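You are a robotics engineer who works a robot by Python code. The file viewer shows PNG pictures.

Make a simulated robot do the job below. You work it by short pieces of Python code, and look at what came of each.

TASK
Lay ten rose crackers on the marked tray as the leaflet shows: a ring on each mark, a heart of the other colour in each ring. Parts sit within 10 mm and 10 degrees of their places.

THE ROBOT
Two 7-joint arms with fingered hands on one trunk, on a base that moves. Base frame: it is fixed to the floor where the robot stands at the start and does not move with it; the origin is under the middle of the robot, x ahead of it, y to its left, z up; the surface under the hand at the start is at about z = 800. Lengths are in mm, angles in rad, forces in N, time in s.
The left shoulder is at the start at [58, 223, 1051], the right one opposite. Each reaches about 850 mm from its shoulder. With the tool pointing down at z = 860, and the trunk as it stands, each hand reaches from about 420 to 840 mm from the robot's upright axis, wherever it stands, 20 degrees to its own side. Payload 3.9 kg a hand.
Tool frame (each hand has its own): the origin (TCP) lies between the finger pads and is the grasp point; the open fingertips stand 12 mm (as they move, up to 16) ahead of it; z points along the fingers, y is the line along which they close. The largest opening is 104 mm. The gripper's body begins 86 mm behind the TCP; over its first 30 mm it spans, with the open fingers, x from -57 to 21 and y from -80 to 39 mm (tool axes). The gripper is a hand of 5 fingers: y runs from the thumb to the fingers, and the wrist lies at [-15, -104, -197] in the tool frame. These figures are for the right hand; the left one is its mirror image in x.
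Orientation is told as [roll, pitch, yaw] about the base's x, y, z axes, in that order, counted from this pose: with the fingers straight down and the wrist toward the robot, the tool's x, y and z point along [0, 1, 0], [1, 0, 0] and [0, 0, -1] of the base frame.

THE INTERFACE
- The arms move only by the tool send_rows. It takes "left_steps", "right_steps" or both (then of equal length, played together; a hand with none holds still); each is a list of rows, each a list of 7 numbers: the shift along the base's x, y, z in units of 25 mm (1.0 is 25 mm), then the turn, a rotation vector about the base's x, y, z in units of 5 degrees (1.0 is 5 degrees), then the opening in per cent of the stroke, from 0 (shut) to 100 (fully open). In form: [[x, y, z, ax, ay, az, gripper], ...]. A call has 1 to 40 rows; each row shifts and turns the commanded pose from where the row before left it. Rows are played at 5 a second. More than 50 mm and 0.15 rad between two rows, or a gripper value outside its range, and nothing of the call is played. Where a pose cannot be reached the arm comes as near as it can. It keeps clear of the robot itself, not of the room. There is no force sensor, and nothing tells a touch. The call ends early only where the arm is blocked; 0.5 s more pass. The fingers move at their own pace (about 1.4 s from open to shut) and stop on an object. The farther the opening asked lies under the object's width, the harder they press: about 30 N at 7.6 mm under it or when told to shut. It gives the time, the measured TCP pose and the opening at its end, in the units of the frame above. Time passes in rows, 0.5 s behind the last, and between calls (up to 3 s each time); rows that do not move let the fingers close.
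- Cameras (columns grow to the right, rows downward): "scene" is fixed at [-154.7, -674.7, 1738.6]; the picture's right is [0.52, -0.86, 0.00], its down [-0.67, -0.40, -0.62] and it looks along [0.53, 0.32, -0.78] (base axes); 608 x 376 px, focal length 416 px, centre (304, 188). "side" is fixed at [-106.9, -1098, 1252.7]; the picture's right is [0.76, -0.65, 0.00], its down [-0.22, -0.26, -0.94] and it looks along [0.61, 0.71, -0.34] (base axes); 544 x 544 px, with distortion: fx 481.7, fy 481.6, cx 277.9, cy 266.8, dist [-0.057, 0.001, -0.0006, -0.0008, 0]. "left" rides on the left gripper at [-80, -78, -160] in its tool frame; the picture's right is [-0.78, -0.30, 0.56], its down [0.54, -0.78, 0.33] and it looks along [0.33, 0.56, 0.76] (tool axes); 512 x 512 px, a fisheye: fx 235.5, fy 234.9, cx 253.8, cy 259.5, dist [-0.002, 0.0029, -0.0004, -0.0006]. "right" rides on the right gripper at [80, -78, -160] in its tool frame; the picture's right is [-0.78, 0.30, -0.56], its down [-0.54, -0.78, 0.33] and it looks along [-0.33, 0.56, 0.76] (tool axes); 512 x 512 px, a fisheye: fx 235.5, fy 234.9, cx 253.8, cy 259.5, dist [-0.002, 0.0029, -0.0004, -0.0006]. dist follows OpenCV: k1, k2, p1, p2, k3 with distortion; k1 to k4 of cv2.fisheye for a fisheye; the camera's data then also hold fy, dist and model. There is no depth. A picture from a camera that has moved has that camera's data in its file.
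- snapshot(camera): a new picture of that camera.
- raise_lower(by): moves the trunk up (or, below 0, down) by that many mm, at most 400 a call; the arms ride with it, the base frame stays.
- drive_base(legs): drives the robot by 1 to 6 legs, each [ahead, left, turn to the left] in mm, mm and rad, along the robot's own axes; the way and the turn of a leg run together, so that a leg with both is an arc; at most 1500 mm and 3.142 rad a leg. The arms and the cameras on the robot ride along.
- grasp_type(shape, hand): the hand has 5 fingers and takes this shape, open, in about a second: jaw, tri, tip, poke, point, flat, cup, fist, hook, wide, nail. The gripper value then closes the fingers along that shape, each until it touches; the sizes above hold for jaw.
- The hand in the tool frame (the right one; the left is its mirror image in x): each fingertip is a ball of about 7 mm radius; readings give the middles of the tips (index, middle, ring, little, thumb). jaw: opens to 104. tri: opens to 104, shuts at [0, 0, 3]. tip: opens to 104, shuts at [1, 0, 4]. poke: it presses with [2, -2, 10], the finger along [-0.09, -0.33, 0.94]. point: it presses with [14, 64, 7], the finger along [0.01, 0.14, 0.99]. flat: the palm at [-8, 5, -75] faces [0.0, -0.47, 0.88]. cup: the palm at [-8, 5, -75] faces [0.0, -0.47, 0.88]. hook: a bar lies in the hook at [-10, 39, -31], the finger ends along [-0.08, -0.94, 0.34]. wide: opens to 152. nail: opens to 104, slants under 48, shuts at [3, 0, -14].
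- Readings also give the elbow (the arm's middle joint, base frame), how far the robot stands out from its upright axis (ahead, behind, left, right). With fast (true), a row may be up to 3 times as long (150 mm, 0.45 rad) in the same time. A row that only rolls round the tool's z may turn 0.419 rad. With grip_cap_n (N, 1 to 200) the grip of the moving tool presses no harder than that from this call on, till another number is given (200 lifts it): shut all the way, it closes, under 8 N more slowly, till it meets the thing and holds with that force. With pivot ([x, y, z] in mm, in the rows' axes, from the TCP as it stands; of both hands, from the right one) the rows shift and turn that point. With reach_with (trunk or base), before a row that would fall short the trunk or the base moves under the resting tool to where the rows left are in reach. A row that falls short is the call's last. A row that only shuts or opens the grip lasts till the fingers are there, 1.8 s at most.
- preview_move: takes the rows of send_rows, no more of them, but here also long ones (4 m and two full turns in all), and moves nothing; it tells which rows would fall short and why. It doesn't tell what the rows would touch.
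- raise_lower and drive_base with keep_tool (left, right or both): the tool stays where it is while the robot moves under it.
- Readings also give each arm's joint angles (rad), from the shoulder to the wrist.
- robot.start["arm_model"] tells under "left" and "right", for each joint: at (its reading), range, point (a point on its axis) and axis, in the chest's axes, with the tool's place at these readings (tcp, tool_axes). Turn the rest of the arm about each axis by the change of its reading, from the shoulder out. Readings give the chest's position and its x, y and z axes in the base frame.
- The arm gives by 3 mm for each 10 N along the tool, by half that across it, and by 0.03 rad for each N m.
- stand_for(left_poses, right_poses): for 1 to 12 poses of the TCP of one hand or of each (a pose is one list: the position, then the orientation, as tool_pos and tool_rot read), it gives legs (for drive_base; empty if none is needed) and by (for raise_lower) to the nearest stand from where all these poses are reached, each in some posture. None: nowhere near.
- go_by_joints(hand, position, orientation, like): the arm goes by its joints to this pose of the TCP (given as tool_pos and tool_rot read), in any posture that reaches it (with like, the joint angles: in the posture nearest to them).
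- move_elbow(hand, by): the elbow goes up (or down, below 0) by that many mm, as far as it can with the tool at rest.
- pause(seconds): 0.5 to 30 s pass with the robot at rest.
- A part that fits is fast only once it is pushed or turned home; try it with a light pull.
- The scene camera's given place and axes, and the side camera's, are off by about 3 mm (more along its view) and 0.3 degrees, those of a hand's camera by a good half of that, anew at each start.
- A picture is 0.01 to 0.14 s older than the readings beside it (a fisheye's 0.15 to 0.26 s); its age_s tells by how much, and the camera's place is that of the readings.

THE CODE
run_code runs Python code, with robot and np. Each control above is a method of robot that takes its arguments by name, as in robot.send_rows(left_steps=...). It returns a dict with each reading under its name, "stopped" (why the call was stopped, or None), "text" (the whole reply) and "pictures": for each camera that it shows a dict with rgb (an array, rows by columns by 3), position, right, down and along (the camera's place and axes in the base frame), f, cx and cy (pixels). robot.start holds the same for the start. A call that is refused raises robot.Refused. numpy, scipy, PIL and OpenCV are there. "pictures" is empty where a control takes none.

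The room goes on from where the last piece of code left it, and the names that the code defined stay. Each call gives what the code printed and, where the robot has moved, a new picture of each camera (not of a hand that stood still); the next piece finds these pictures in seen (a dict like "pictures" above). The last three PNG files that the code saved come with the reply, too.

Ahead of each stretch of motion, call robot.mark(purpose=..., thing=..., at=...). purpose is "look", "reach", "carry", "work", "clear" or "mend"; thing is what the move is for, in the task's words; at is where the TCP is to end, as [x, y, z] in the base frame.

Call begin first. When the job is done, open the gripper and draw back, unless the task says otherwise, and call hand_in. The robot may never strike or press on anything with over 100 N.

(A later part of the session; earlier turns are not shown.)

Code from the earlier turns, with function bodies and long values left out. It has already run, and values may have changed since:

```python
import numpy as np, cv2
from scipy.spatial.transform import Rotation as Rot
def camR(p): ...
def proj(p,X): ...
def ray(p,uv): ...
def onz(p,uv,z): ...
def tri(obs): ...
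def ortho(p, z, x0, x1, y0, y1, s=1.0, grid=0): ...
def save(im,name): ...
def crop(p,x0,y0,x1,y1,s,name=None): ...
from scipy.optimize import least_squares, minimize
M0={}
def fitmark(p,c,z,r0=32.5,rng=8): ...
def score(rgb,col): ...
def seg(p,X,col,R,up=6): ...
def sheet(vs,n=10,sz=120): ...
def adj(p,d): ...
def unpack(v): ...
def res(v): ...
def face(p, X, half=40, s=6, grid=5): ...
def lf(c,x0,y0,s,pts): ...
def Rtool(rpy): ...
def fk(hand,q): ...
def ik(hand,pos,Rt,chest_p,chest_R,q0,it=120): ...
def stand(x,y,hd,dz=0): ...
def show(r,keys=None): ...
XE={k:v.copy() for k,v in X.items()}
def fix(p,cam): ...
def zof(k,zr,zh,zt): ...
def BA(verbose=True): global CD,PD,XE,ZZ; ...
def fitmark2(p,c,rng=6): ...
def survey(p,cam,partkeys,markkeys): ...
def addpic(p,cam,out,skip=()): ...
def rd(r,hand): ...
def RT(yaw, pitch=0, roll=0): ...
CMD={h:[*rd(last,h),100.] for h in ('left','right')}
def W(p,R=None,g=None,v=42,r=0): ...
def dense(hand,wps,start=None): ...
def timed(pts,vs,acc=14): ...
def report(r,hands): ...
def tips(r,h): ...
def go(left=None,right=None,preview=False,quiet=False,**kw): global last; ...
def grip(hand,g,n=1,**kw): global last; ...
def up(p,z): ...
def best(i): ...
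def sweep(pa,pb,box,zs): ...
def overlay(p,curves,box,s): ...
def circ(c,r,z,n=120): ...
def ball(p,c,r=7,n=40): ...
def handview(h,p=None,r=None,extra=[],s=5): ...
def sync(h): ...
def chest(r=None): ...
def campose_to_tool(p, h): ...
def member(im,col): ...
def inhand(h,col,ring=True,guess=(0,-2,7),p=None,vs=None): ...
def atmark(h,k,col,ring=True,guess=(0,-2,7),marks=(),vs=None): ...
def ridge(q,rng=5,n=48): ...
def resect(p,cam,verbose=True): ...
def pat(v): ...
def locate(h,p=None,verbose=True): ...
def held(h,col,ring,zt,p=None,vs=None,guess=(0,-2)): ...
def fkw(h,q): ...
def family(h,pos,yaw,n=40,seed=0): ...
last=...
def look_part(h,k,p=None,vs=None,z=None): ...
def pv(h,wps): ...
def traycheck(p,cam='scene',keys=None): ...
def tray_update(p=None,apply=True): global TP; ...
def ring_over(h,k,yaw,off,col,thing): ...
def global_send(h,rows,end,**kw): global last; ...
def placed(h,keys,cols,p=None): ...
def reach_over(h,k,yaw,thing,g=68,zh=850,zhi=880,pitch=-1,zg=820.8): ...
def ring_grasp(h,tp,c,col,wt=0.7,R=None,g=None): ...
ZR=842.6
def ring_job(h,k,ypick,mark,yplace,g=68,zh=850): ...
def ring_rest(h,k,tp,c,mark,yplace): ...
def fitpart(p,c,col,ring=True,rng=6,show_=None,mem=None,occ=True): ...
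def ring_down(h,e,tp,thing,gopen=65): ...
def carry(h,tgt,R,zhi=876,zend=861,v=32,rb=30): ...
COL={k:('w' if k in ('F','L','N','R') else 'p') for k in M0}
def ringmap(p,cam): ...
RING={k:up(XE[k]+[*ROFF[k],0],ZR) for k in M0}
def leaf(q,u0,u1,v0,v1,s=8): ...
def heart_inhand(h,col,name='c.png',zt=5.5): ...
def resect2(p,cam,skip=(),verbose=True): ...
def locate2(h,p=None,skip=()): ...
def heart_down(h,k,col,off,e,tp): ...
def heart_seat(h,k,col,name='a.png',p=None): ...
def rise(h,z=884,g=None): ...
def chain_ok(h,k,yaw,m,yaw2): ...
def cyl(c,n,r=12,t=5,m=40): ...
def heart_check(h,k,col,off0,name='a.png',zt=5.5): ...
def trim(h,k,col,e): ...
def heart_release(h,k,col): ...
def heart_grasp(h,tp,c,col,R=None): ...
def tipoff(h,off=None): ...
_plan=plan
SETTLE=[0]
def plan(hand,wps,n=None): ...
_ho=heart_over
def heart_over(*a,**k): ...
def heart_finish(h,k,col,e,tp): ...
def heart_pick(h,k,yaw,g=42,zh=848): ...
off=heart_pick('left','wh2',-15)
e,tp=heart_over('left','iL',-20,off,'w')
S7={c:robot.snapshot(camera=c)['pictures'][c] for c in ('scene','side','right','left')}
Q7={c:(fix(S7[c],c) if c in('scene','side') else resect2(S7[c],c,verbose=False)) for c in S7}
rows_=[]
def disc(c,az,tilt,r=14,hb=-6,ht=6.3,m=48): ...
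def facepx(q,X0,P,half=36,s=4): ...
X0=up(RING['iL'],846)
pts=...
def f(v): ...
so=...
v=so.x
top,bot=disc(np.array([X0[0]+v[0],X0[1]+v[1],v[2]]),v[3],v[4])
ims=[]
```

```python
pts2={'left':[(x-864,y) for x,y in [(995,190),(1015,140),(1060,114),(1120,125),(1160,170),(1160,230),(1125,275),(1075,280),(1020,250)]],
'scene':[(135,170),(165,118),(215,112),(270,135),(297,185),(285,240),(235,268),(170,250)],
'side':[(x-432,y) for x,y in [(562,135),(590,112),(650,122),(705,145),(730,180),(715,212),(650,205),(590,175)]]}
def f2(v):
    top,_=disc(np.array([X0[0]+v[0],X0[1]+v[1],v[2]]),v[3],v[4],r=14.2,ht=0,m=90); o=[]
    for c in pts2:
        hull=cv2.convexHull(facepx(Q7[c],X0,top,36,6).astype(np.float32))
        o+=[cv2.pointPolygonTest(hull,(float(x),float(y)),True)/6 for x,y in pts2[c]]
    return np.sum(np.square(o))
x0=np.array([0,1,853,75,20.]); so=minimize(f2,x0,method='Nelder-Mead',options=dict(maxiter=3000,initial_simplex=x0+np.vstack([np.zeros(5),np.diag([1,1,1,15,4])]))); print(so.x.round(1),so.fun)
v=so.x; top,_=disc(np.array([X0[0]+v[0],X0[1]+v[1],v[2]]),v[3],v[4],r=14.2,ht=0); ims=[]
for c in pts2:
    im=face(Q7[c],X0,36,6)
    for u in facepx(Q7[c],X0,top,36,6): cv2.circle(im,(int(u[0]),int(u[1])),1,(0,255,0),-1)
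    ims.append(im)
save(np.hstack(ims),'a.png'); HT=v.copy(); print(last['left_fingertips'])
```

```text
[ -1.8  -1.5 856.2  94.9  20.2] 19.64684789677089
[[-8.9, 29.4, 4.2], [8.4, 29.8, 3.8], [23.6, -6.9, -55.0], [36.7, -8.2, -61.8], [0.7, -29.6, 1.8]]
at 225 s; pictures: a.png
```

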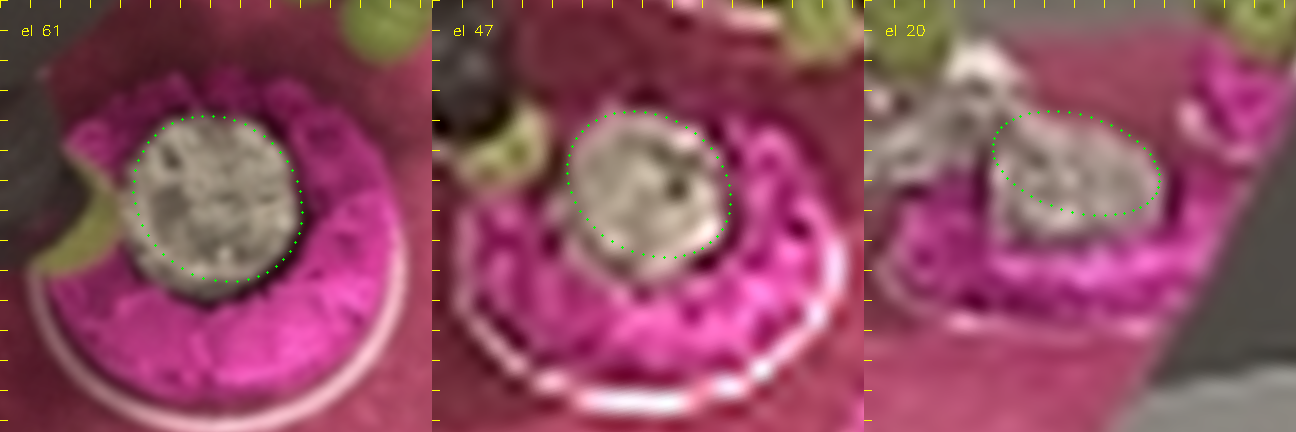

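```python
d95=np.array([np.cos(np.radians(95)),np.sin(np.radians(95)),0]); Rl=CMD['left'][1]
tipv=Rl.apply([-8.9,29.4,0]); tipv[2]=0
q,tp,tR,_=locate2('left',S7['left'],skip=['iL']); corr=np.array([*(CMD['left'][0]-0.5*(tp+np.array(last['left_tool_pos'])))[:2],0]); print(corr)
base=RING['iL']+[-1.8,0,0]-tipv+corr
a=up(base+26*d95,861.3); b=up(base+14*d95,861.3)
robot.mark(purpose='mend',thing='white heart',at=b.round(1).tolist())
go(left=[W(up(a,876),v=16,r=8),W(a,v=8,r=2),W(b,v=3)])
heart_seat('left','iL','w','b.png')
S8={c:robot.snapshot(camera=c)['pictures'][c] for c in ('scene','side','left')}
Q8={c:(fix(S8[c],c) if c in('scene','side') else resect2(S8[c],c,verbose=False)) for c in S8}
save(np.hstack([face(Q8[c],X0,36,6) for c in Q8]),'a.png')
```

```text
resect marks 127 rings {'F': [0.3, -0.2], 'FR': [0.5, 0.1], 'iR': [0.2, -0.3], 'R': [0.6, 0.6], 'NL': [-0.1, -0.2], 'N': [0.8, -0.0], 'NR': [0.1, 0.2]} dpos [0.4 0.2 0.1] drot [ 0.06 -0.06  0.05]
[-0.34853285 -0.26269679  0.        ]
left t 227.2 pos [ 521.5 -184.7  860.5] err [ 0.9  2.  -0.8] roterr [-0.29  0.04  0.06] w 44.5 elbow [360.5, 161.6, 1031.5] q [ 1.66  0.67 -1.44  1.95  0.97 -1.35  1.1 ]
  resect marks 132 rings {'FR': [0.5, 0.2], 'iR': [0.3, -0.5], 'R': [0.6, 0.3], 'N': [2.0, 0.7], 'NR': [0.4, -0.2]} dpos [-0.7  0.3  1.4] drot [ 0.09 -0.12 -0.02]
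  heart vs ring [ 1.7 -2.8] dr -1.5
at 227 s; pictures: scene, left, side, b.png, a.png
```

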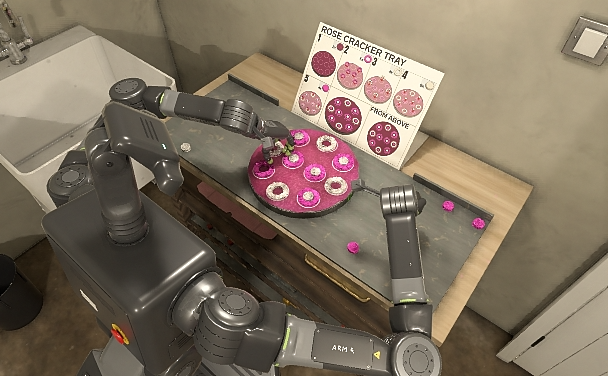

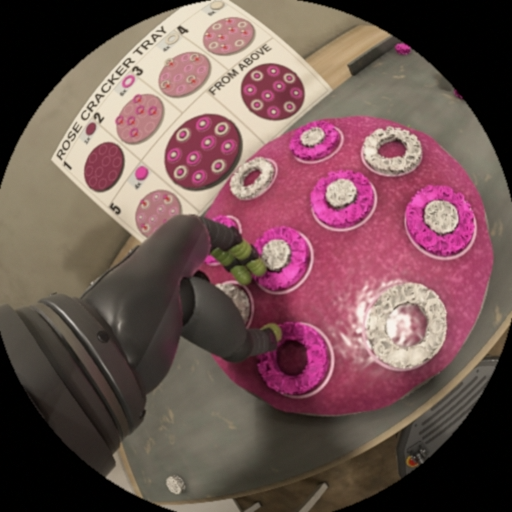

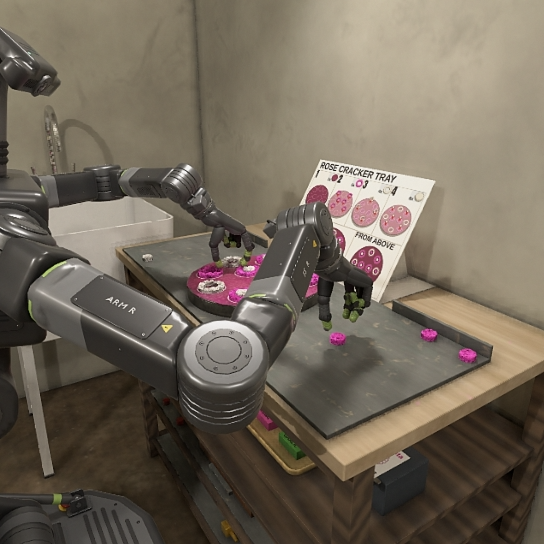

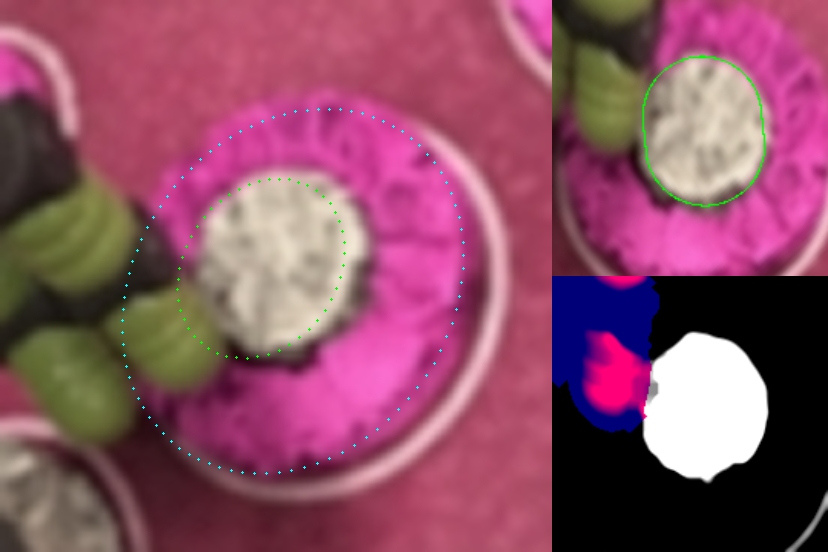

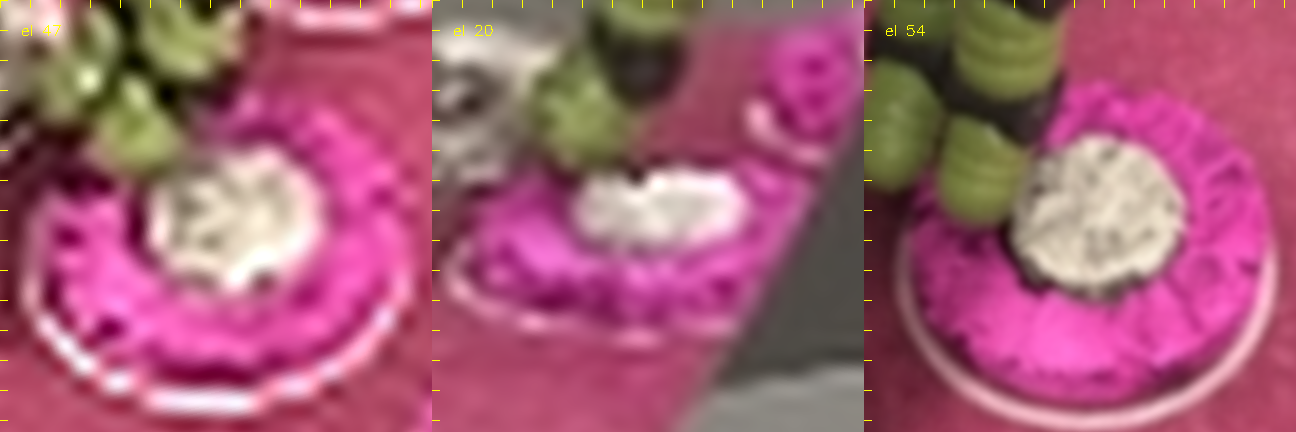

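```python
RING['iL']=RING['iL']+[0.5,-1.5,0]
robot.mark(purpose='clear',thing='white heart',at=up(CMD['left'][0],884).round(1).tolist())
p=CMD['left'][0]; go(left=[W(p+[0,2,9],v=10,r=4),W(up(p+[-4,12,0],884),v=20)])
def heart_check(h,k,col,off0,name='a.png',zt=5.5):
    q,tp,tR,p=locate2(h,skip=[k]); vs=[]; off0=np.array(off0[:2])
    c,dr=fitpart(q,tp+tR.apply([off0[0],off0[1],zt]),col,False,show_=vs,rng=3); off=tR.inv().apply(c-tp)
    wgt=0.75 if (np.linalg.norm(off[:2]-off0)<3.5 and dr>-1.2) else 0.0
    o=off0+wgt*(off[:2]-off0)
    cu=tp+tR.apply([*o,zt]); e=(RING[k]-cu)[:2]
    print('  tcp',tp.round(1),'cmd',CMD[h][0].round(1),'in hand',off.round(1),'dr %.1f'%dr,'to go',e.round(1))
    cv=[(circ(RING[k],30,ZR,90),(0,255,255)),(circ(RING[k],15.3,ZR+2,50),(0,255,255)),(circ(cu,14.4,cu[2]+5,50),(0,255,0))]
    box=(195,255,295,355) if h=='right' else (215,255,315,355)
    save(np.hstack([overlay(q,cv,box,5.52)[:552],vs[0]]),name); return e,tp
def best_off(h,col):
    o=tipoff(h); off,p=heart_inhand(h,col,'c.png')
    return o+(0.75*(off[:2]-o) if np.linalg.norm(off[:2]-o)<3.5 else 0)
def heart_lower(h,k,col,e,tp):
    assert np.linalg.norm(e)<6 and 16<last[h+'_gripper_width']<26
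    n=np.linalg.norm(e); return heart_down(h,k,col,tipoff(h),e*max(0.45,(n-1.6)/n),tp)
assert chain_ok('left','wh3',-30,'NL',-22)
off=heart_pick('left','wh3',-30); off=best_off('left','w')
e,tp=heart_over('left','NL',-22,off,'w')
e2,tp=heart_lower('left','NL','w',e,tp)
```

```text
left t 228.3 pos [ 518.9 -173.1  883.4] err [ 2.3  1.6 -0.6] roterr [-0.29  0.04  0.06] w 44.5 elbow [355.2, 168.3, 1040.6] q [ 1.69  0.7  -1.4   1.97  1.02 -1.38  1.08]
  preview: every row is in reach
  preview: every row is in reach
left t 231.7 pos [441.5 104.6 847. ] err [ 1.   0.4 -1. ] roterr [-0.12  0.14 -0.08] w 44.5 elbow [104.6, 339.7, 1059.2] q [ 1.51  1.66 -1.36  2.17  1.47 -0.9   0.17]
few mark points 19
  tcp [440.  105.6 846. ] cmd [440.5 104.2 848. ] wh3 [440.2 103.9 816.2] vs map [-0.3 -0.2  0. ] dr -1.0
left t 232.8 pos [440.2 102.3 820.8] err [-0.2 -0.4 -0.3] roterr [-0.18  0.04 -0.08] w 44.6 elbow [109.1, 340.6, 1054.2] q [ 1.46  1.65 -1.41  2.17  1.41 -0.82  0.2 ]
left t 234.9 pos [439.7 102.4 820.7] err [-0.7 -0.3 -0.4] roterr [-0.12  0.14 -0.08] w 24.1 elbow [106.7, 339.1, 1053.8] q [ 1.46  1.65 -1.41  2.17  1.4  -0.82  0.2 ]
[[-8.3, 14.6, 4.2], [8.1, 16.5, 4.1], [25.2, -6.7, -59.9], [35.8, -8.3, -65.3], [0.0, -21.8, 3.1]]
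  in hand [-17.5  -4.1   5.5] dr 1.5
  offset used [-0.1 -1.1] span 37.4
  offset used [-0.1 -1.1] span 37.4
  in hand [-17.4  -4.1   5.5] dr 1.5
  preview: every row is in reach
left t 239.5 pos [ 474.7 -167.6  867. ] err [ 1.5  0.6 -1. ] roterr [-0.04 -0.11  0.11] w 21.2 elbow [343.1, 185.7, 1034.8] q [ 1.65  0.76 -1.42  2.14  0.98 -1.41  1.15]
[[-8.3, 15.0, 3.7], [8.1, 16.5, 4.1], [25.1, -5.9, -60.5], [35.6, -7.2, -65.5], [0.2, -22.9, 3.1]]
  offset used [-0.1 -1.4] span 38.6
  resect marks 110 rings {'iL': [0.7, -1.9], 'iR': [0.5, -0.5], 'R': [1.4, -1.3], 'N': [0.7, 0.9], 'NR': [0.7, -0.1]} dpos [ 0.7 -1.9  0.9] drot [-0.02 -0.08 -0.02]
  tcp [ 474.1 -168.6  868.4] cmd [ 473.2 -168.2  868. ] in hand [1.8 0.4 5.5] dr -0.2 to go [-1.9 -0.3]
  offset used [-0.1 -1.4] span 38.6
left t 240.3 pos [ 473.9 -167.2  859. ] err [ 1.6  1.2 -0.1] roterr [-0.04 -0.11 -0.  ] w 20.6 elbow [343.9, 187.6, 1031.4] q [ 1.63  0.76 -1.42  2.14  0.95 -1.4   1.16]
  resect marks 121 rings {'iR': [0.6, -0.6], 'R': [0.5, -0.1], 'N': [0.6, 0.7], 'NR': [0.7, -0.2]} dpos [ 1.4 -0.8  2.7] drot [ 0.06 -0.09 -0.  ]
  tcp [ 473.1 -167.9  861.5] cmd [ 472.3 -168.4  859.1] in hand [1.8 0.4 5.5] dr -0.4 to go [-0.9 -1. ]
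at 240 s; pictures: scene, left, side, c.png, a.png
```

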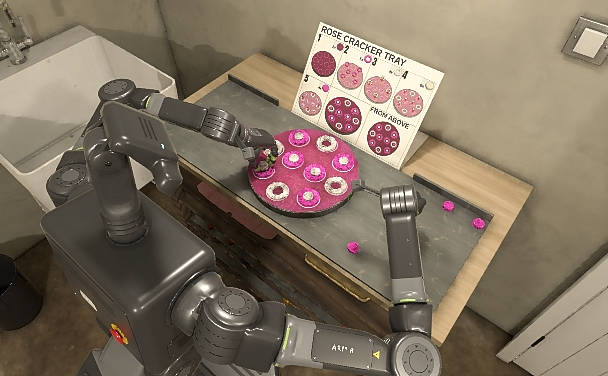

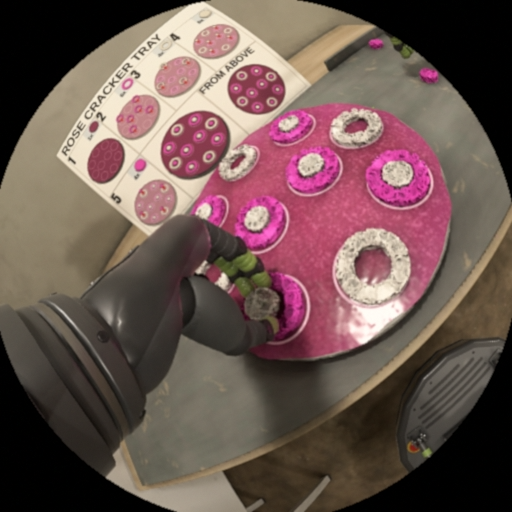

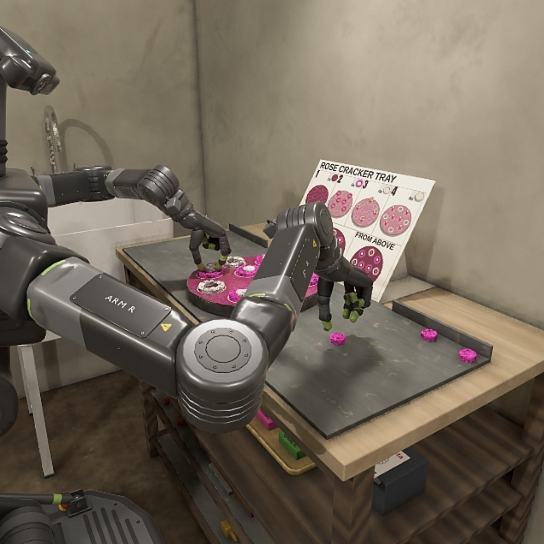

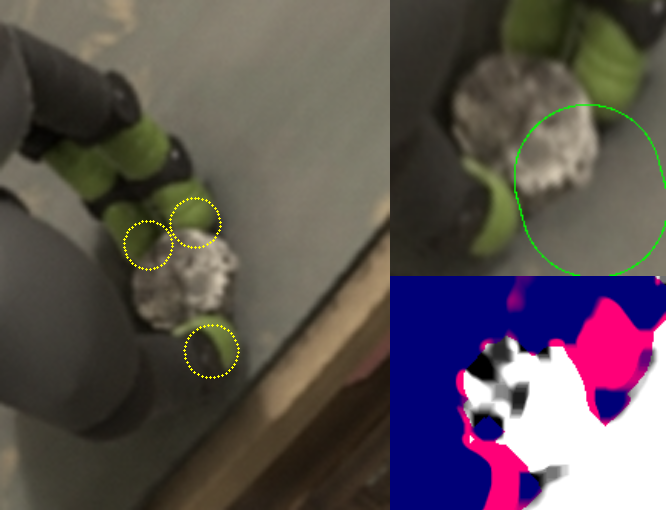

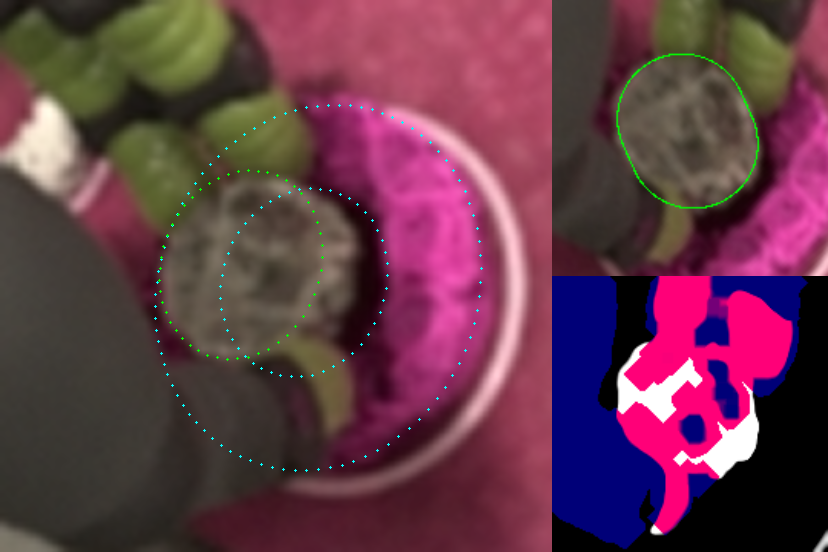

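```python
def trim(h,k,col,d):
    p=CMD[h][0]; d=np.array(d,float); global_send(h,[[*(d/25),0,0,0,CMD[h][2]]],[p+d,CMD[h][1],CMD[h][2]])
    return heart_check(h,k,col,tipoff(h))
e2,tp=trim('left','NL','w',[-1.3,-0.8,-1.0])
assert np.linalg.norm(e2)<2.0
heart_release('left','NL','w')
```

```text
left t 240.8 pos [ 471.6 -167.5  859. ] err [0.6 1.7 0.9] roterr [ 0.04 -0.2   0.11] w 20.9 elbow [344.6, 185.8, 1027.4] q [ 1.63  0.75 -1.43  2.14  0.95 -1.4   1.16]
  offset used [-0.1 -1.3] span 38.4
  resect marks 116 rings {'iR': [0.5, -0.6], 'R': [0.6, -0.2], 'N': [0.7, 0.1], 'NR': [0.7, -0.2]} dpos [0.1 0.7 1.4] drot [ 0.13 -0.07 -0.1 ]
  tcp [ 472.8 -168.3  859.7] cmd [ 471.  -169.2  858.1] in hand [-0.5 -0.2  5.5] dr -1.5 to go [ 0.6 -0.1]
left t 242.4 pos [ 472.  -168.5  858.6] err [1.  0.7 0.5] roterr [-0.   -0.31 -0.06] w 40.4 elbow [346.6, 186.2, 1028.6] q [ 1.63  0.75 -1.43  2.14  0.94 -1.4   1.17]
left t 243.4 pos [ 472.1 -169.2  882.6] err [ 1.1 -0.  -1.4] roterr [ 0.14 -0.12  0.06] w 42.6 elbow [349.5, 184.5, 1036.9] q [ 1.67  0.75 -1.39  2.14  1.01 -1.44  1.15]
  resect marks 116 rings {'iR': [0.3, -0.3], 'R': [0.5, 0.1], 'N': [0.8, 0.8], 'NR': [0.6, -0.1]} dpos [-0.2 -0.3 -1.3] drot [ 0.07 -0.04  0.09]
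  heart vs ring [ 1.3 -0.9] dr -1.5
at 243 s; pictures: scene, left, side, a.png, b.png
```

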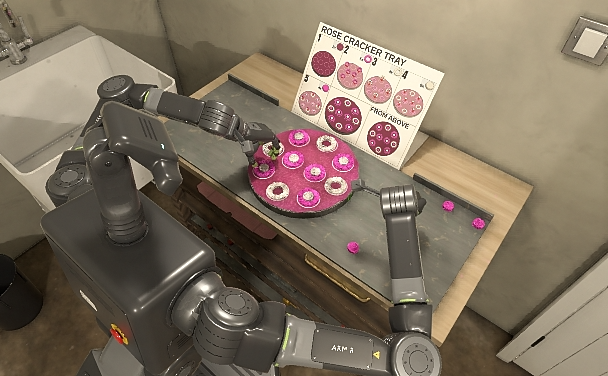

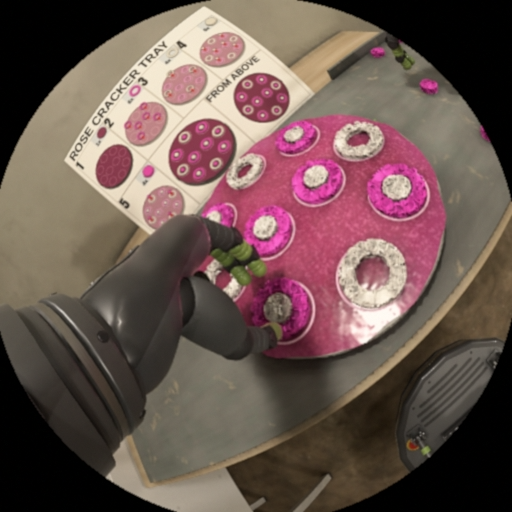

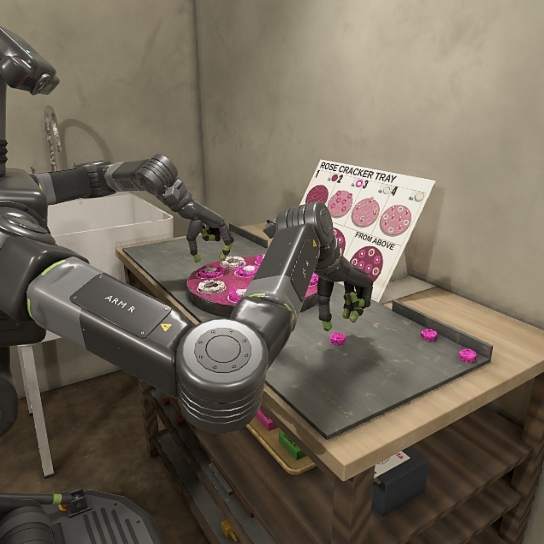

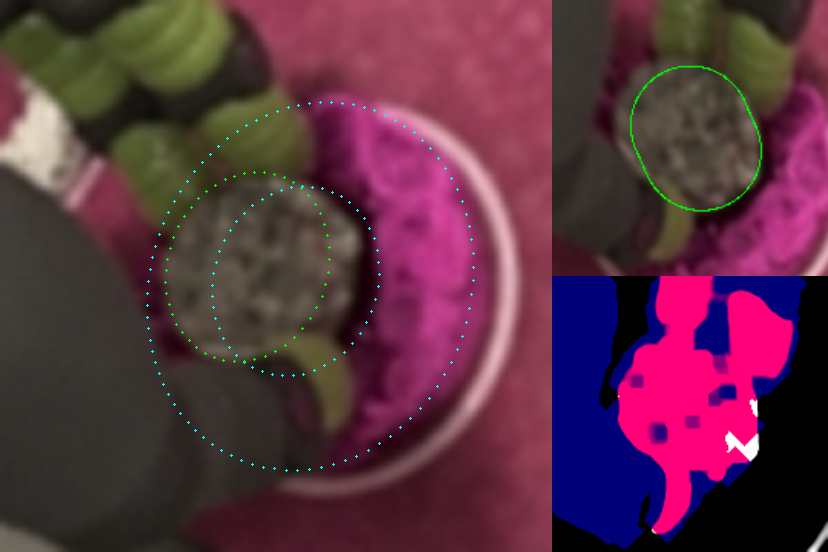

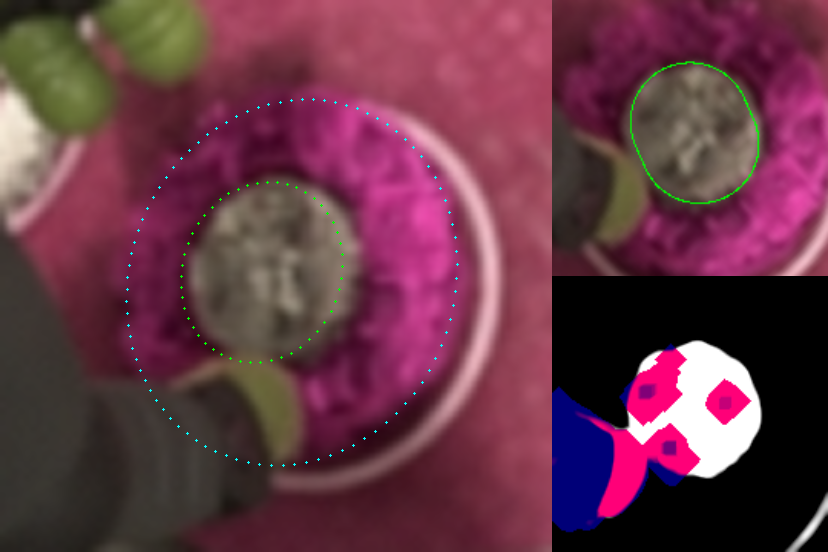

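```python
t=np.array([520,150,950.]); robot.mark(purpose='clear',thing='left hand',at=t.tolist())
w=[W(up(CMD['left'][0]+[5,50,0],915),g=55,r=30),W(t,RT(-25,0),100)]
assert pv('left',w); go(left=w)
# re-measure the white rings from the resting left camera and the scene camera
for cam in ('left','scene'):
    p=robot.snapshot(camera=cam)['pictures'][cam]; q=resect2(p,cam) if cam=='left' else fix(p,cam)
    print(cam,{k:(fitpart(q,RING[k],COL[k],rng=3,occ=False)[0]-RING[k])[:2].round(1).tolist() for k in M0})
RING['N']=RING['N']+[0.5,0.3,0]; RING['iL']=RING['iL']+[0.3,-0.9,0]
vs=[]; q,tp,tR,c=look_part('right','ph2',vs=vs)
robot.mark(purpose='reach',thing='pink heart',at=up(c,820.5).round(1).tolist())
off=heart_grasp('right',tp,c,'p'); off=best_off('right','p')
T=np.array(last['right_fingertips']); assert 36.6<T[:2,1].mean()-T[4,1]<41,'odd span'
e,tp=heart_over('right','L',12,off,'p')
e2,tp=heart_lower('right','L','p',e,tp)
```

```text
preview: every row is in reach
left t 246.7 pos [522.  150.2 947.6] err [ 2.   0.2 -2.4] roterr [ 0.02  0.31 -0.15] w 98.8 elbow [170.1, 325.4, 1054.1] q [ 1.65  1.46 -1.16  1.79  1.6  -1.24  0.05]
  resect marks 24 rings {'L': [-0.4, -1.6], 'NL': [1.0, -2.0]} dpos [-0.3  0.9  0.5] drot [0.16 0.03 0.13]
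left {'FL': [0.3, -0.8], 'F': [0.8, -1.0], 'FR': [-1.0, 2.4], 'L': [-0.3, -1.6], 'iL': [-0.4, -2.1], 'iR': [-0.4, -0.1], 'R': [2.9, 2.5], 'NL': [1.0, -1.9], 'N': [3.2, 1.7], 'NR': [0.5, -2.6]}
scene {'FL': [-0.2, -0.3], 'F': [-0.4, 0.1], 'FR': [0.1, 1.1], 'L': [-1.0, -0.9], 'iL': [-0.0, -0.8], 'iR': [0.4, 0.6], 'R': [-0.4, -0.6], 'NL': [1.3, -0.1], 'N': [-0.3, -0.2], 'NR': [0.5, 1.2]}
  resect n 54 rms 0.10 dpos [-0.8  0.7  0.5] drot [ 0.15  0.29 -0.08]
  tcp [ 496.2 -562.3  856.1] cmd [ 496.4 -562.3  856. ] ph2 [ 496.4 -562.4  816.2] vs map [-0.  -0.1  0. ] dr -0.2
right t 247.8 pos [ 493.5 -563.2  822.3] err [-3.1 -0.5  2.8] roterr [-0.29  0.06  0.34] w 42.5 elbow [130.0, -713.2, 950.4] q [ 1.12  0.99 -0.86  1.83  0.96 -1.26  0.55]
right t 249.7 pos [ 495.5 -561.6  819.6] err [-1.1  1.1  0.1] roterr [-0.29  0.11  0.34] w 19.7 elbow [129.4, -714.0, 946.3] q [ 1.12  0.99 -0.86  1.83  0.96 -1.27  0.55]
[[9.0, 16.4, 4.4], [-8.8, 15.3, 3.0], [-25.5, -6.2, -60.3], [-35.6, -7.7, -65.1], [-1.9, -21.5, 2.9]]
  in hand [-0.5 -0.4  5.5] dr -0.2
  offset used [ 0.  -0.8] span 37.4
  offset used [ 0.  -0.8] span 37.4
  in hand [-0.5 -0.4  5.5] dr -0.2
  preview: every row is in reach
right t 255.3 pos [ 556.2 -141.4  868.1] err [-0.5  1.2  0.1] roterr [-0.12 -0.26 -0.2 ] w 19.7 elbow [324.7, -441.0, 990.7] q [ 1.54 -0.04 -1.25  1.36  0.76 -1.46  0.94]
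[[9.0, 16.4, 4.4], [-9.2, 16.3, 3.9], [-25.3, -5.9, -60.1], [-35.6, -6.8, -66.1], [0.2, -19.8, 3.0]]
  offset used [-0.   0.2] span 36.2
  resect marks 95 rings {'iR': [-0.1, -0.8], 'NL': [1.0, -1.0]} dpos [ 0.1  1.8 -0.5] drot [-0.03  0.02  0.13]
  tcp [ 556.9 -140.   866.7] cmd [ 556.7 -142.6  868. ] in hand [ 0.3 -1.1  5.5] dr 0.3 to go [ 0.2 -3. ]
  offset used [-0.   0.2] span 36.2
right t 256.1 pos [ 555.2 -142.   860.2] err [-1.6  2.   0.4] roterr [-0.1  -0.08  0.38] w 19.7 elbow [326.0, -450.6, 997.2] q [ 1.56 -0.02 -1.31  1.36  0.81 -1.41  0.96]
  resect marks 96 rings {'iR': [0.0, -1.2], 'NL': [0.9, -0.9]} dpos [0.1 0.1 0.5] drot [ 0.02 -0.05  0.08]
  tcp [ 556.5 -143.3  860.2] cmd [ 556.8 -144.   859.8] in hand [ 0.6 -0.8  5.5] dr 0.3 to go [ 0.4 -0. ]
at 256 s; pictures: scene, right, left, side, c.png, a.png
```

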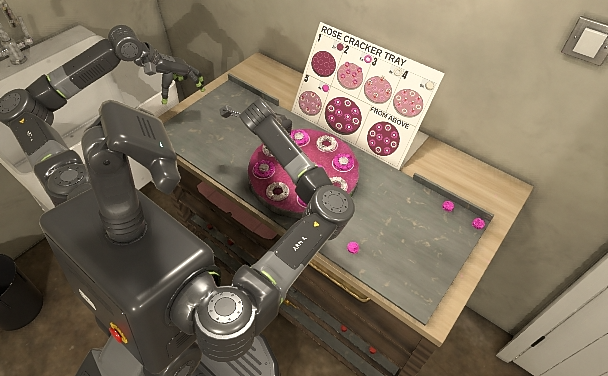

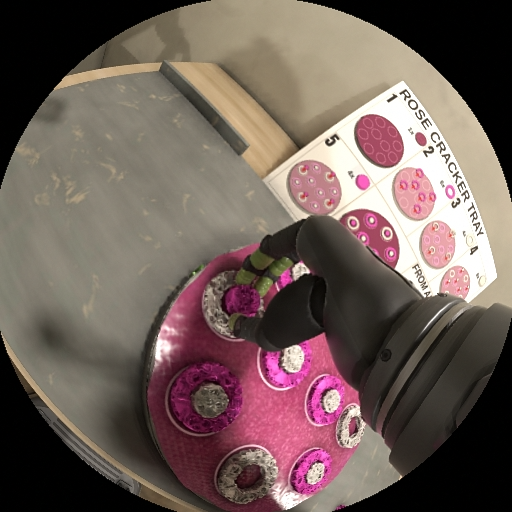

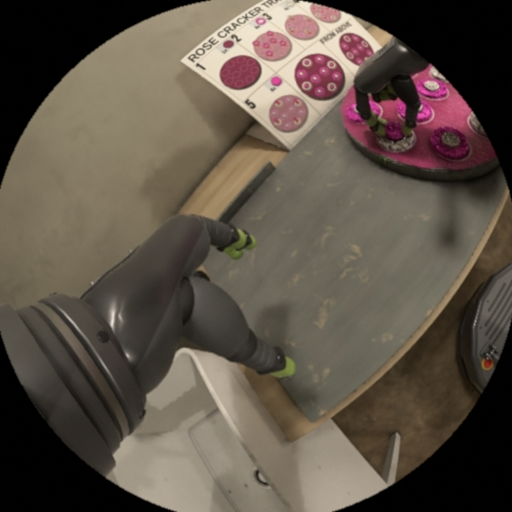

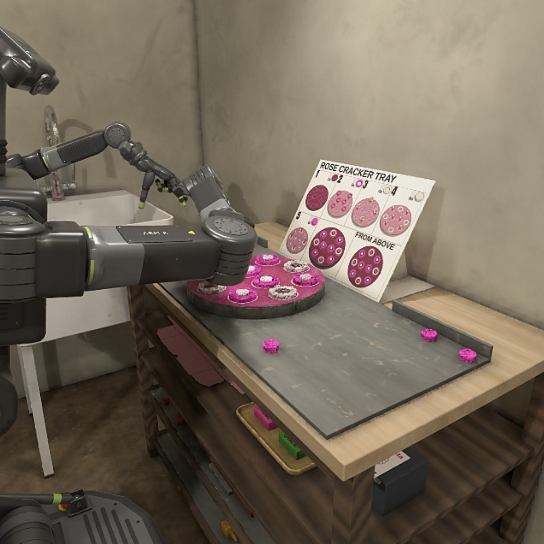

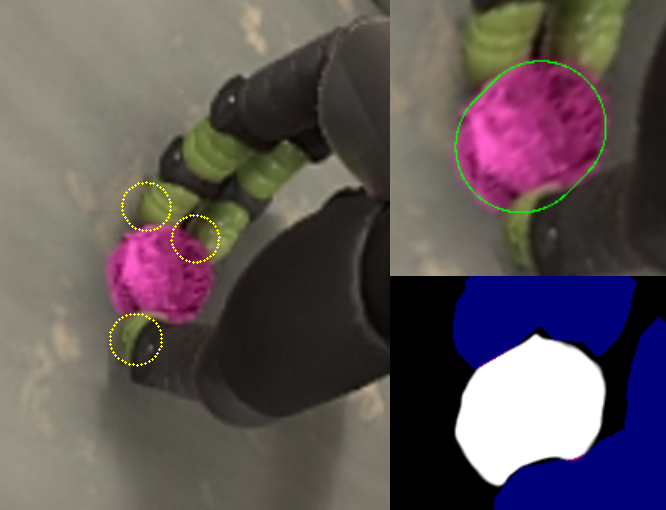

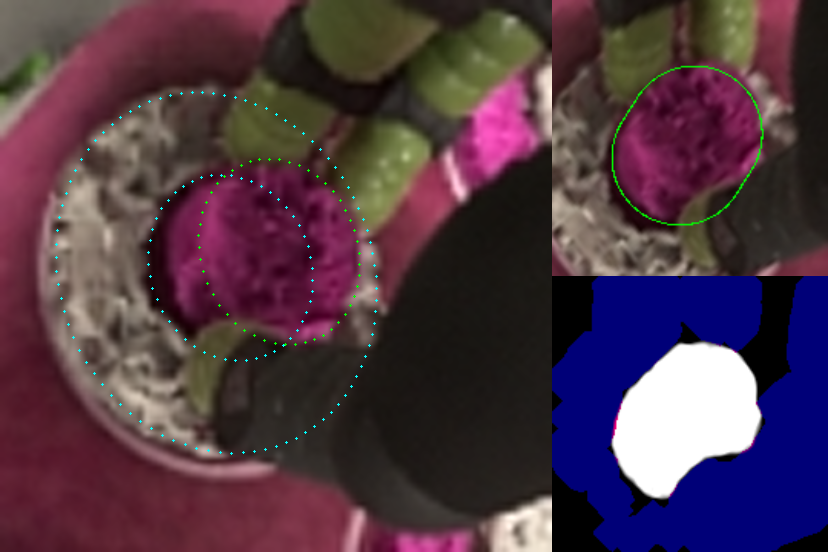

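```python
heart_release('right','L','p')
def views(k,name='a.png',camsel=('scene','side','left','right')):
    S={c:robot.snapshot(camera=c)['pictures'][c] for c in camsel}
    Qq={c:(fix(S[c],c) if c in('scene','side') else resect2(S[c],c,verbose=False)) for c in S}
    save(np.hstack([face(Qq[c],up(RING[k],846),36,4) for c in Qq]),name)
views('L')
```

```text
right t 257.5 pos [ 555.1 -142.3  860. ] err [-1.7  1.7  0.2] roterr [-0.1  -0.08  0.38] w 34.7 elbow [326.0, -450.6, 997.2] q [ 1.56 -0.02 -1.31  1.37  0.8  -1.41  0.96]
right t 258.5 pos [ 555.9 -143.4  883.7] err [-0.9  0.6 -0.3] roterr [-0.12  0.03  0.26] w 43.6 elbow [327.3, -449.2, 1009.0] q [ 1.6  -0.02 -1.28  1.36  0.83 -1.44  0.94]
  resect marks 110 rings {'iR': [-0.2, -0.7], 'NL': [1.0, -0.9], 'NR': [0.2, -0.7]} dpos [-0.3  0.3 -2. ] drot [ 0.02  0.11 -0.1 ]
  heart vs ring [0.6 0.3] dr -0.6
at 259 s; pictures: scene, right, side, b.png, a.png
```

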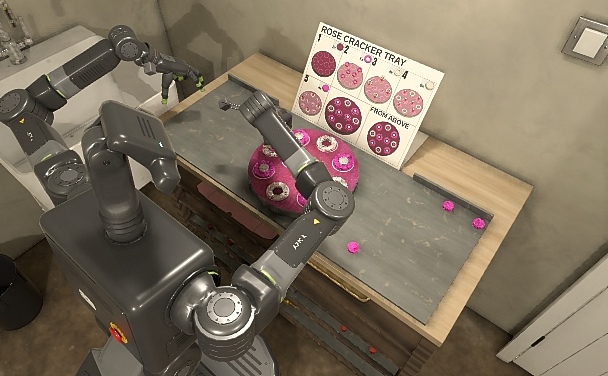

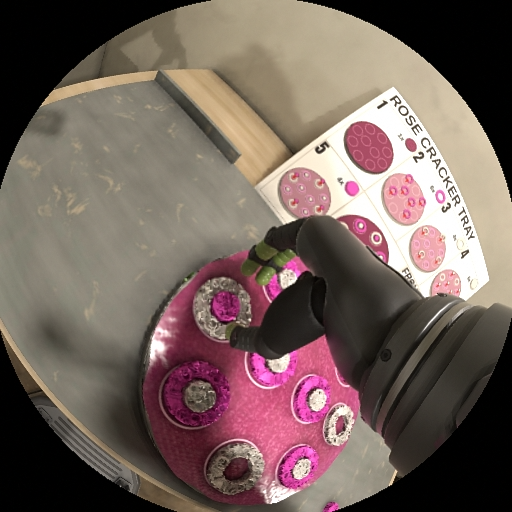

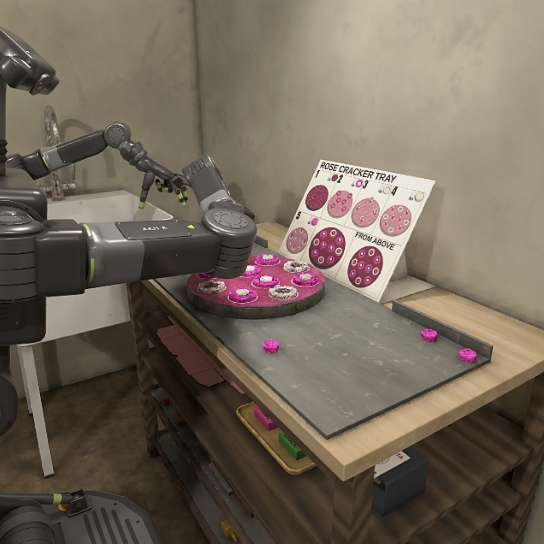

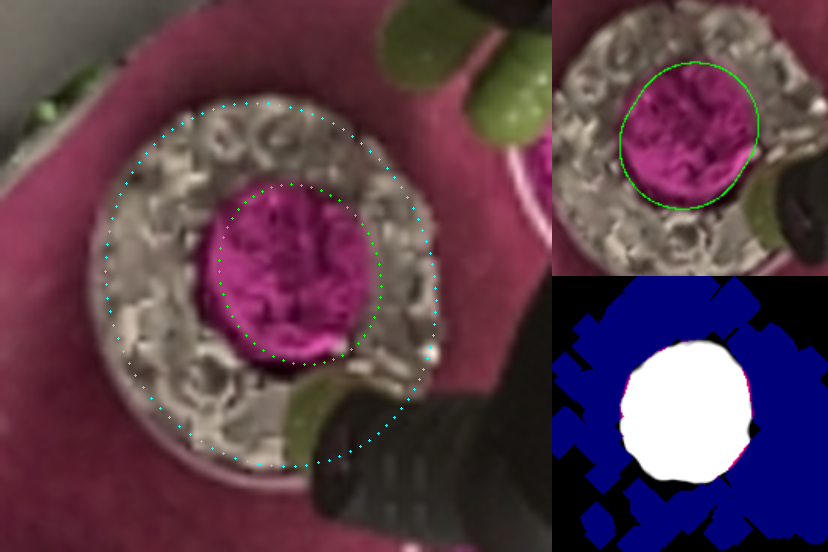

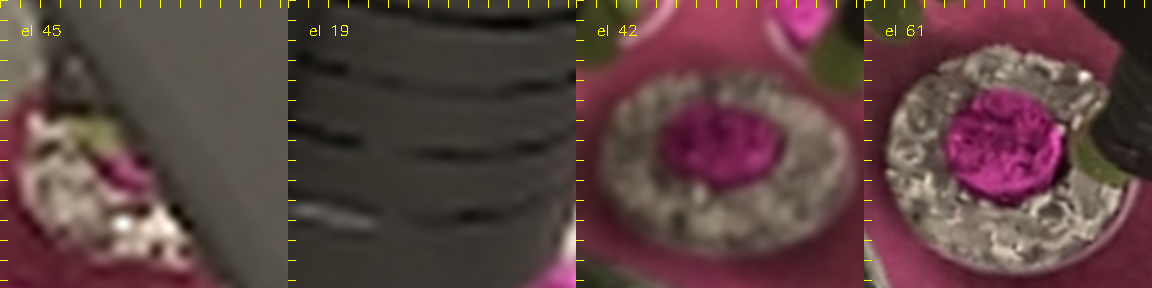

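```python
RING['NL']=RING['NL']+[1.0,-0.8,0]
def heart_pick(h,k,yaw,g=42,zh=848):
    col=k[0]; thing={'p':'pink heart','w':'white heart'}[col]
    SETTLE[0]=1
    try: q,tp,tR,c=reach_over(h,k,yaw,thing,g=g,zh=zh,zhi=884,pitch=0)
    finally: SETTLE[0]=0
    assert np.linalg.norm((c-XE[k])[:2])<5 and np.linalg.norm((c-tp)[:2])<6
    off=heart_grasp(h,tp,c,col)
    T=np.array(last[h+'_fingertips']); assert 35.5<T[:2,1].mean()-T[4,1]<41,'odd span'
    return best_off(h,col)
assert chain_ok('right','ph1',14,'N',10)
off=heart_pick('right','ph1',14)
e,tp=heart_over('right','N',10,off,'p')
e2,tp=heart_lower('right','N','p',e,tp)
```

```text
preview: every row is in reach
  preview: every row is in reach
right t 262.0 pos [ 385.8 -499.8  847.7] err [ 1.   1.5 -0.3] roterr [ 0.01 -0.06  0.32] w 43.7 elbow [68.8, -748.1, 1007.1] q [ 1.26  1.25 -1.07  2.26  1.13 -1.16  0.62]
  resect n 94 rms 0.18 dpos [-1.5  0.   1.8] drot [ 0.17  0.15 -0.04]
  tcp [ 384.2 -500.8  849. ] cmd [ 384.8 -501.3  848. ] ph1 [ 384.4 -501.6  816.2] vs map [-0.4 -0.3  0. ] dr -0.5
right t 263.1 pos [ 385.9 -501.   821.9] err [1.2 1.3 2.3] roterr [ 0.07 -0.04  0.32] w 43.7 elbow [62.3, -743.8, 1003.3] q [ 1.2   1.26 -1.09  2.25  1.06 -1.1   0.63]
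right t 265.0 pos [ 385.5 -501.2  821.9] err [0.8 1.1 2.3] roterr [-0.   -0.    0.32] w 23.3 elbow [62.3, -743.8, 1003.3] q [ 1.2   1.26 -1.09  2.25  1.06 -1.1   0.63]
[[8.9, 19.3, 3.7], [-9.5, 17.5, 4.4], [-24.8, -6.9, -59.7], [-36.1, -8.7, -65.5], [-0.1, -20.5, 2.8]]
  in hand [1.  1.7 5.5] dr -0.5
  offset used [-0.1  1.1] span 38.9
  offset used [-0.1  1.1] span 38.9
  in hand [1.1 1.6 5.5] dr -0.5
  preview: every row is in reach
right t 269.1 pos [ 423.3 -247.   868.5] err [0.8 0.6 0.5] roterr [ 0.03 -0.17  0.2 ] w 24.5 elbow [290.0, -571.0, 977.9] q [ 1.48  0.37 -1.26  2.1   0.83 -1.69  1.22]
[[7.8, 19.0, 2.6], [-8.9, 16.1, 4.0], [-26.1, -5.7, -60.1], [-35.8, -7.3, -65.1], [1.3, -20.1, 3.1]]
  offset used [-0.3  0.8] span 37.7
  resect marks 90 rings {'L': [1.1, 0.3], 'iL': [0.4, -0.7], 'NL': [0.4, 0.1]} dpos [ 0.3  1.8 -0.7] drot [ 0.01 -0.14 -0.02]
  tcp [ 422.8 -246.3  868. ] cmd [ 422.5 -247.6  868. ] in hand [1.8 0.9 5.5] dr -0.4 to go [ 0.5 -1.8]
  offset used [-0.3  0.8] span 37.7
right t 270.0 pos [ 421.4 -248.7  859.3] err [-1.3 -0.3  0.5] roterr [-0.03 -0.18  0.31] w 24.1 elbow [289.0, -574.4, 971.1] q [ 1.46  0.38 -1.27  2.1   0.81 -1.68  1.22]
  resect marks 87 rings {'L': [1.7, 0.5], 'iL': [0.5, -0.7], 'NL': [0.6, 0.1]} dpos [-0.2  0.5 -0.4] drot [ 0.06 -0.06  0.08]
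  tcp [ 421.9 -248.9  859.3] cmd [ 422.7 -248.4  858.8] in hand [1.8 1.3 5.5] dr -0.5 to go [1.1 0.7]
at 270 s; pictures: scene, right, side, c.png, a.png
```

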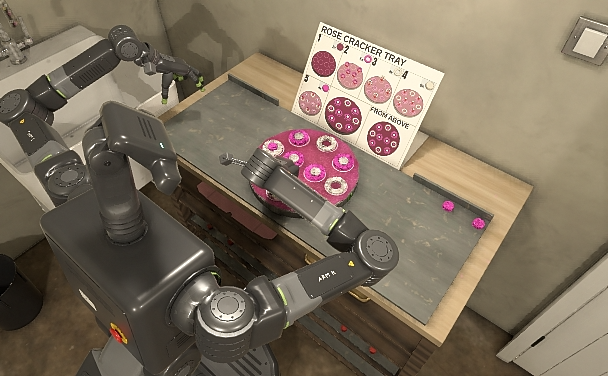

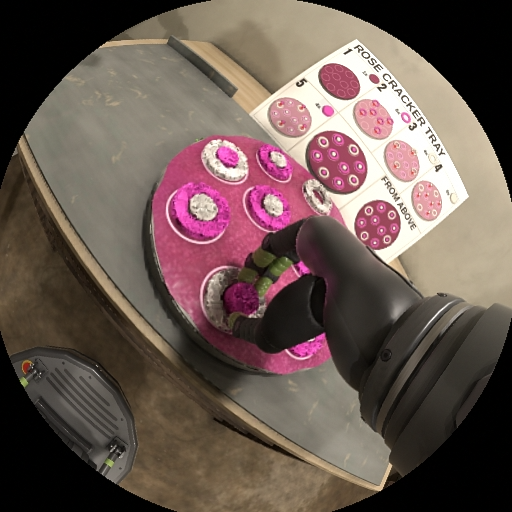

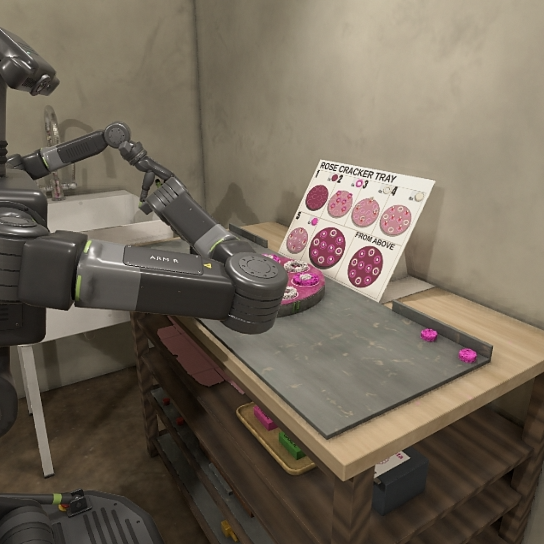

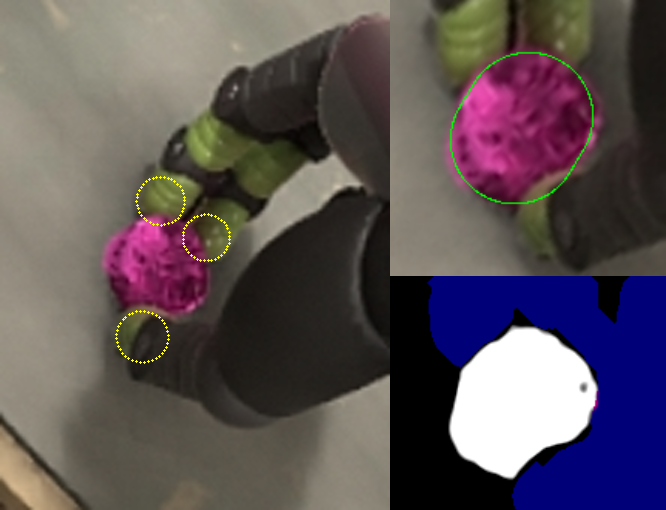

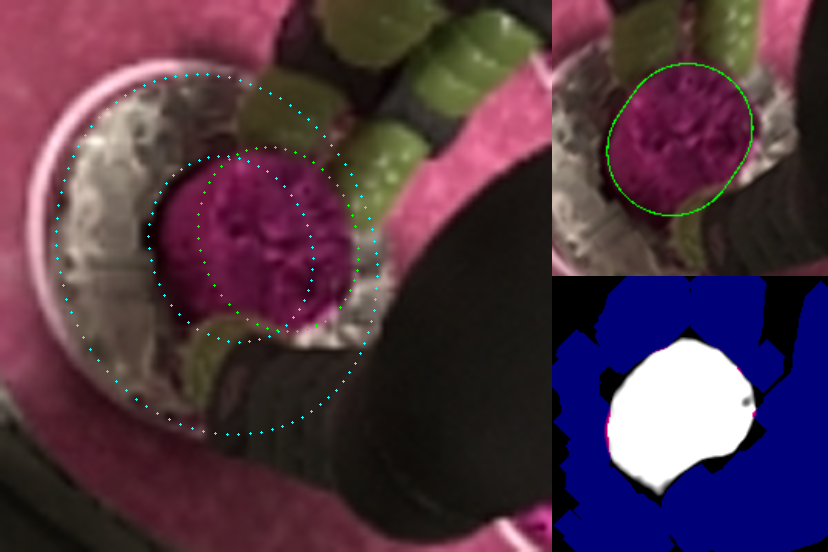

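```python
heart_release('right','N','p'); views('N')
def chain2(k,yaw,m,yaw2):
    t=XE[k]; return pv('right',[W(up(t,884),RT(yaw,0),r=26),W(up(t,820),v=22),W(up(t,860),v=18,r=8),W(up(RING[m],877),RT(yaw2,0),v=32,r=12),W(up(RING[m],858),v=12),W(up(RING[m],884),v=12)])
for k,y,m,y2 in [('ph3',-92,'F',-15),('ph3',-88,'F',-15),('ph4',-88,'R',-25)]: print(k,y,chain2(k,y,m,y2))
c_p,c_R=chest()
for k,y in [('ph3',-92),('ph4',-88),('F',-15),('R',-25)]:
    q_,ep,er,mg,el=ik('right',up(XE[k],821 if k[0]=='p' else 859),Rtool([0,0,np.radians(y)]),c_p,c_R,last['right_joint angles'],80); print(k,round(ep,1),round(mg,2),q_.round(2),el.round())
```

```text
right t 271.3 pos [ 421.7 -248.8  859.3] err [-1.  -0.4  0.5] roterr [-0.03 -0.18  0.31] w 32.1 elbow [289.0, -574.4, 971.1] q [ 1.46  0.38 -1.27  2.1   0.81 -1.67  1.22]
right t 272.4 pos [ 420.7 -247.4  882.5] err [-2.   1.  -1.5] roterr [-0.03 -0.18  0.31] w 43.0 elbow [290.4, -570.2, 988.4] q [ 1.52  0.36 -1.24  2.1   0.87 -1.7   1.22]
  resect marks 90 rings {'L': [0.2, 0.2], 'NL': [0.5, 0.2]} dpos [ 0.3  0.1 -1.5] drot [ 0.02 -0.15  0.03]
  heart vs ring [-2.   0.7] dr -0.1
  preview: right hand would fall short: row 10, 11 (row 10: the arm is stretched; short by 10.0 mm and 0.017 rad; another posture of the arm reaches the last pose; with reach_with the robot looks for a place from which the rows are in reach)
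ph3 -92 False
  preview: every row is in reach
ph3 -88 True
  preview: right hand would fall short: row 10, 11, 12 (row 10: joint 4 at its end (1 is at the shoulder); short by 10.0 mm and 0.017 rad; another posture of the arm reaches the last pose; with reach_with the robot looks for a place from which the rows are in reach)
ph4 -88 False
ph3 8.7 0.0 [ 1.68  0.09 -1.2   0.03  0.56 -1.43  1.46] [ 326. -481. 1040.]
ph4 12.8 0.0 [ 1.67  0.24 -1.17  0.03  0.56 -1.3   1.29] [ 314. -527. 1040.]
F 0.0 0.45 [ 1.66  0.05 -1.41  1.01  0.85 -1.35  1.1 ] [ 328. -467. 1031.]
R 0.0 0.48 [ 1.79  0.52 -1.62  1.78  0.96 -1.53  1.58] [ 274. -608. 1067.]
at 272 s; pictures: scene, right, side, b.png, a.png
```

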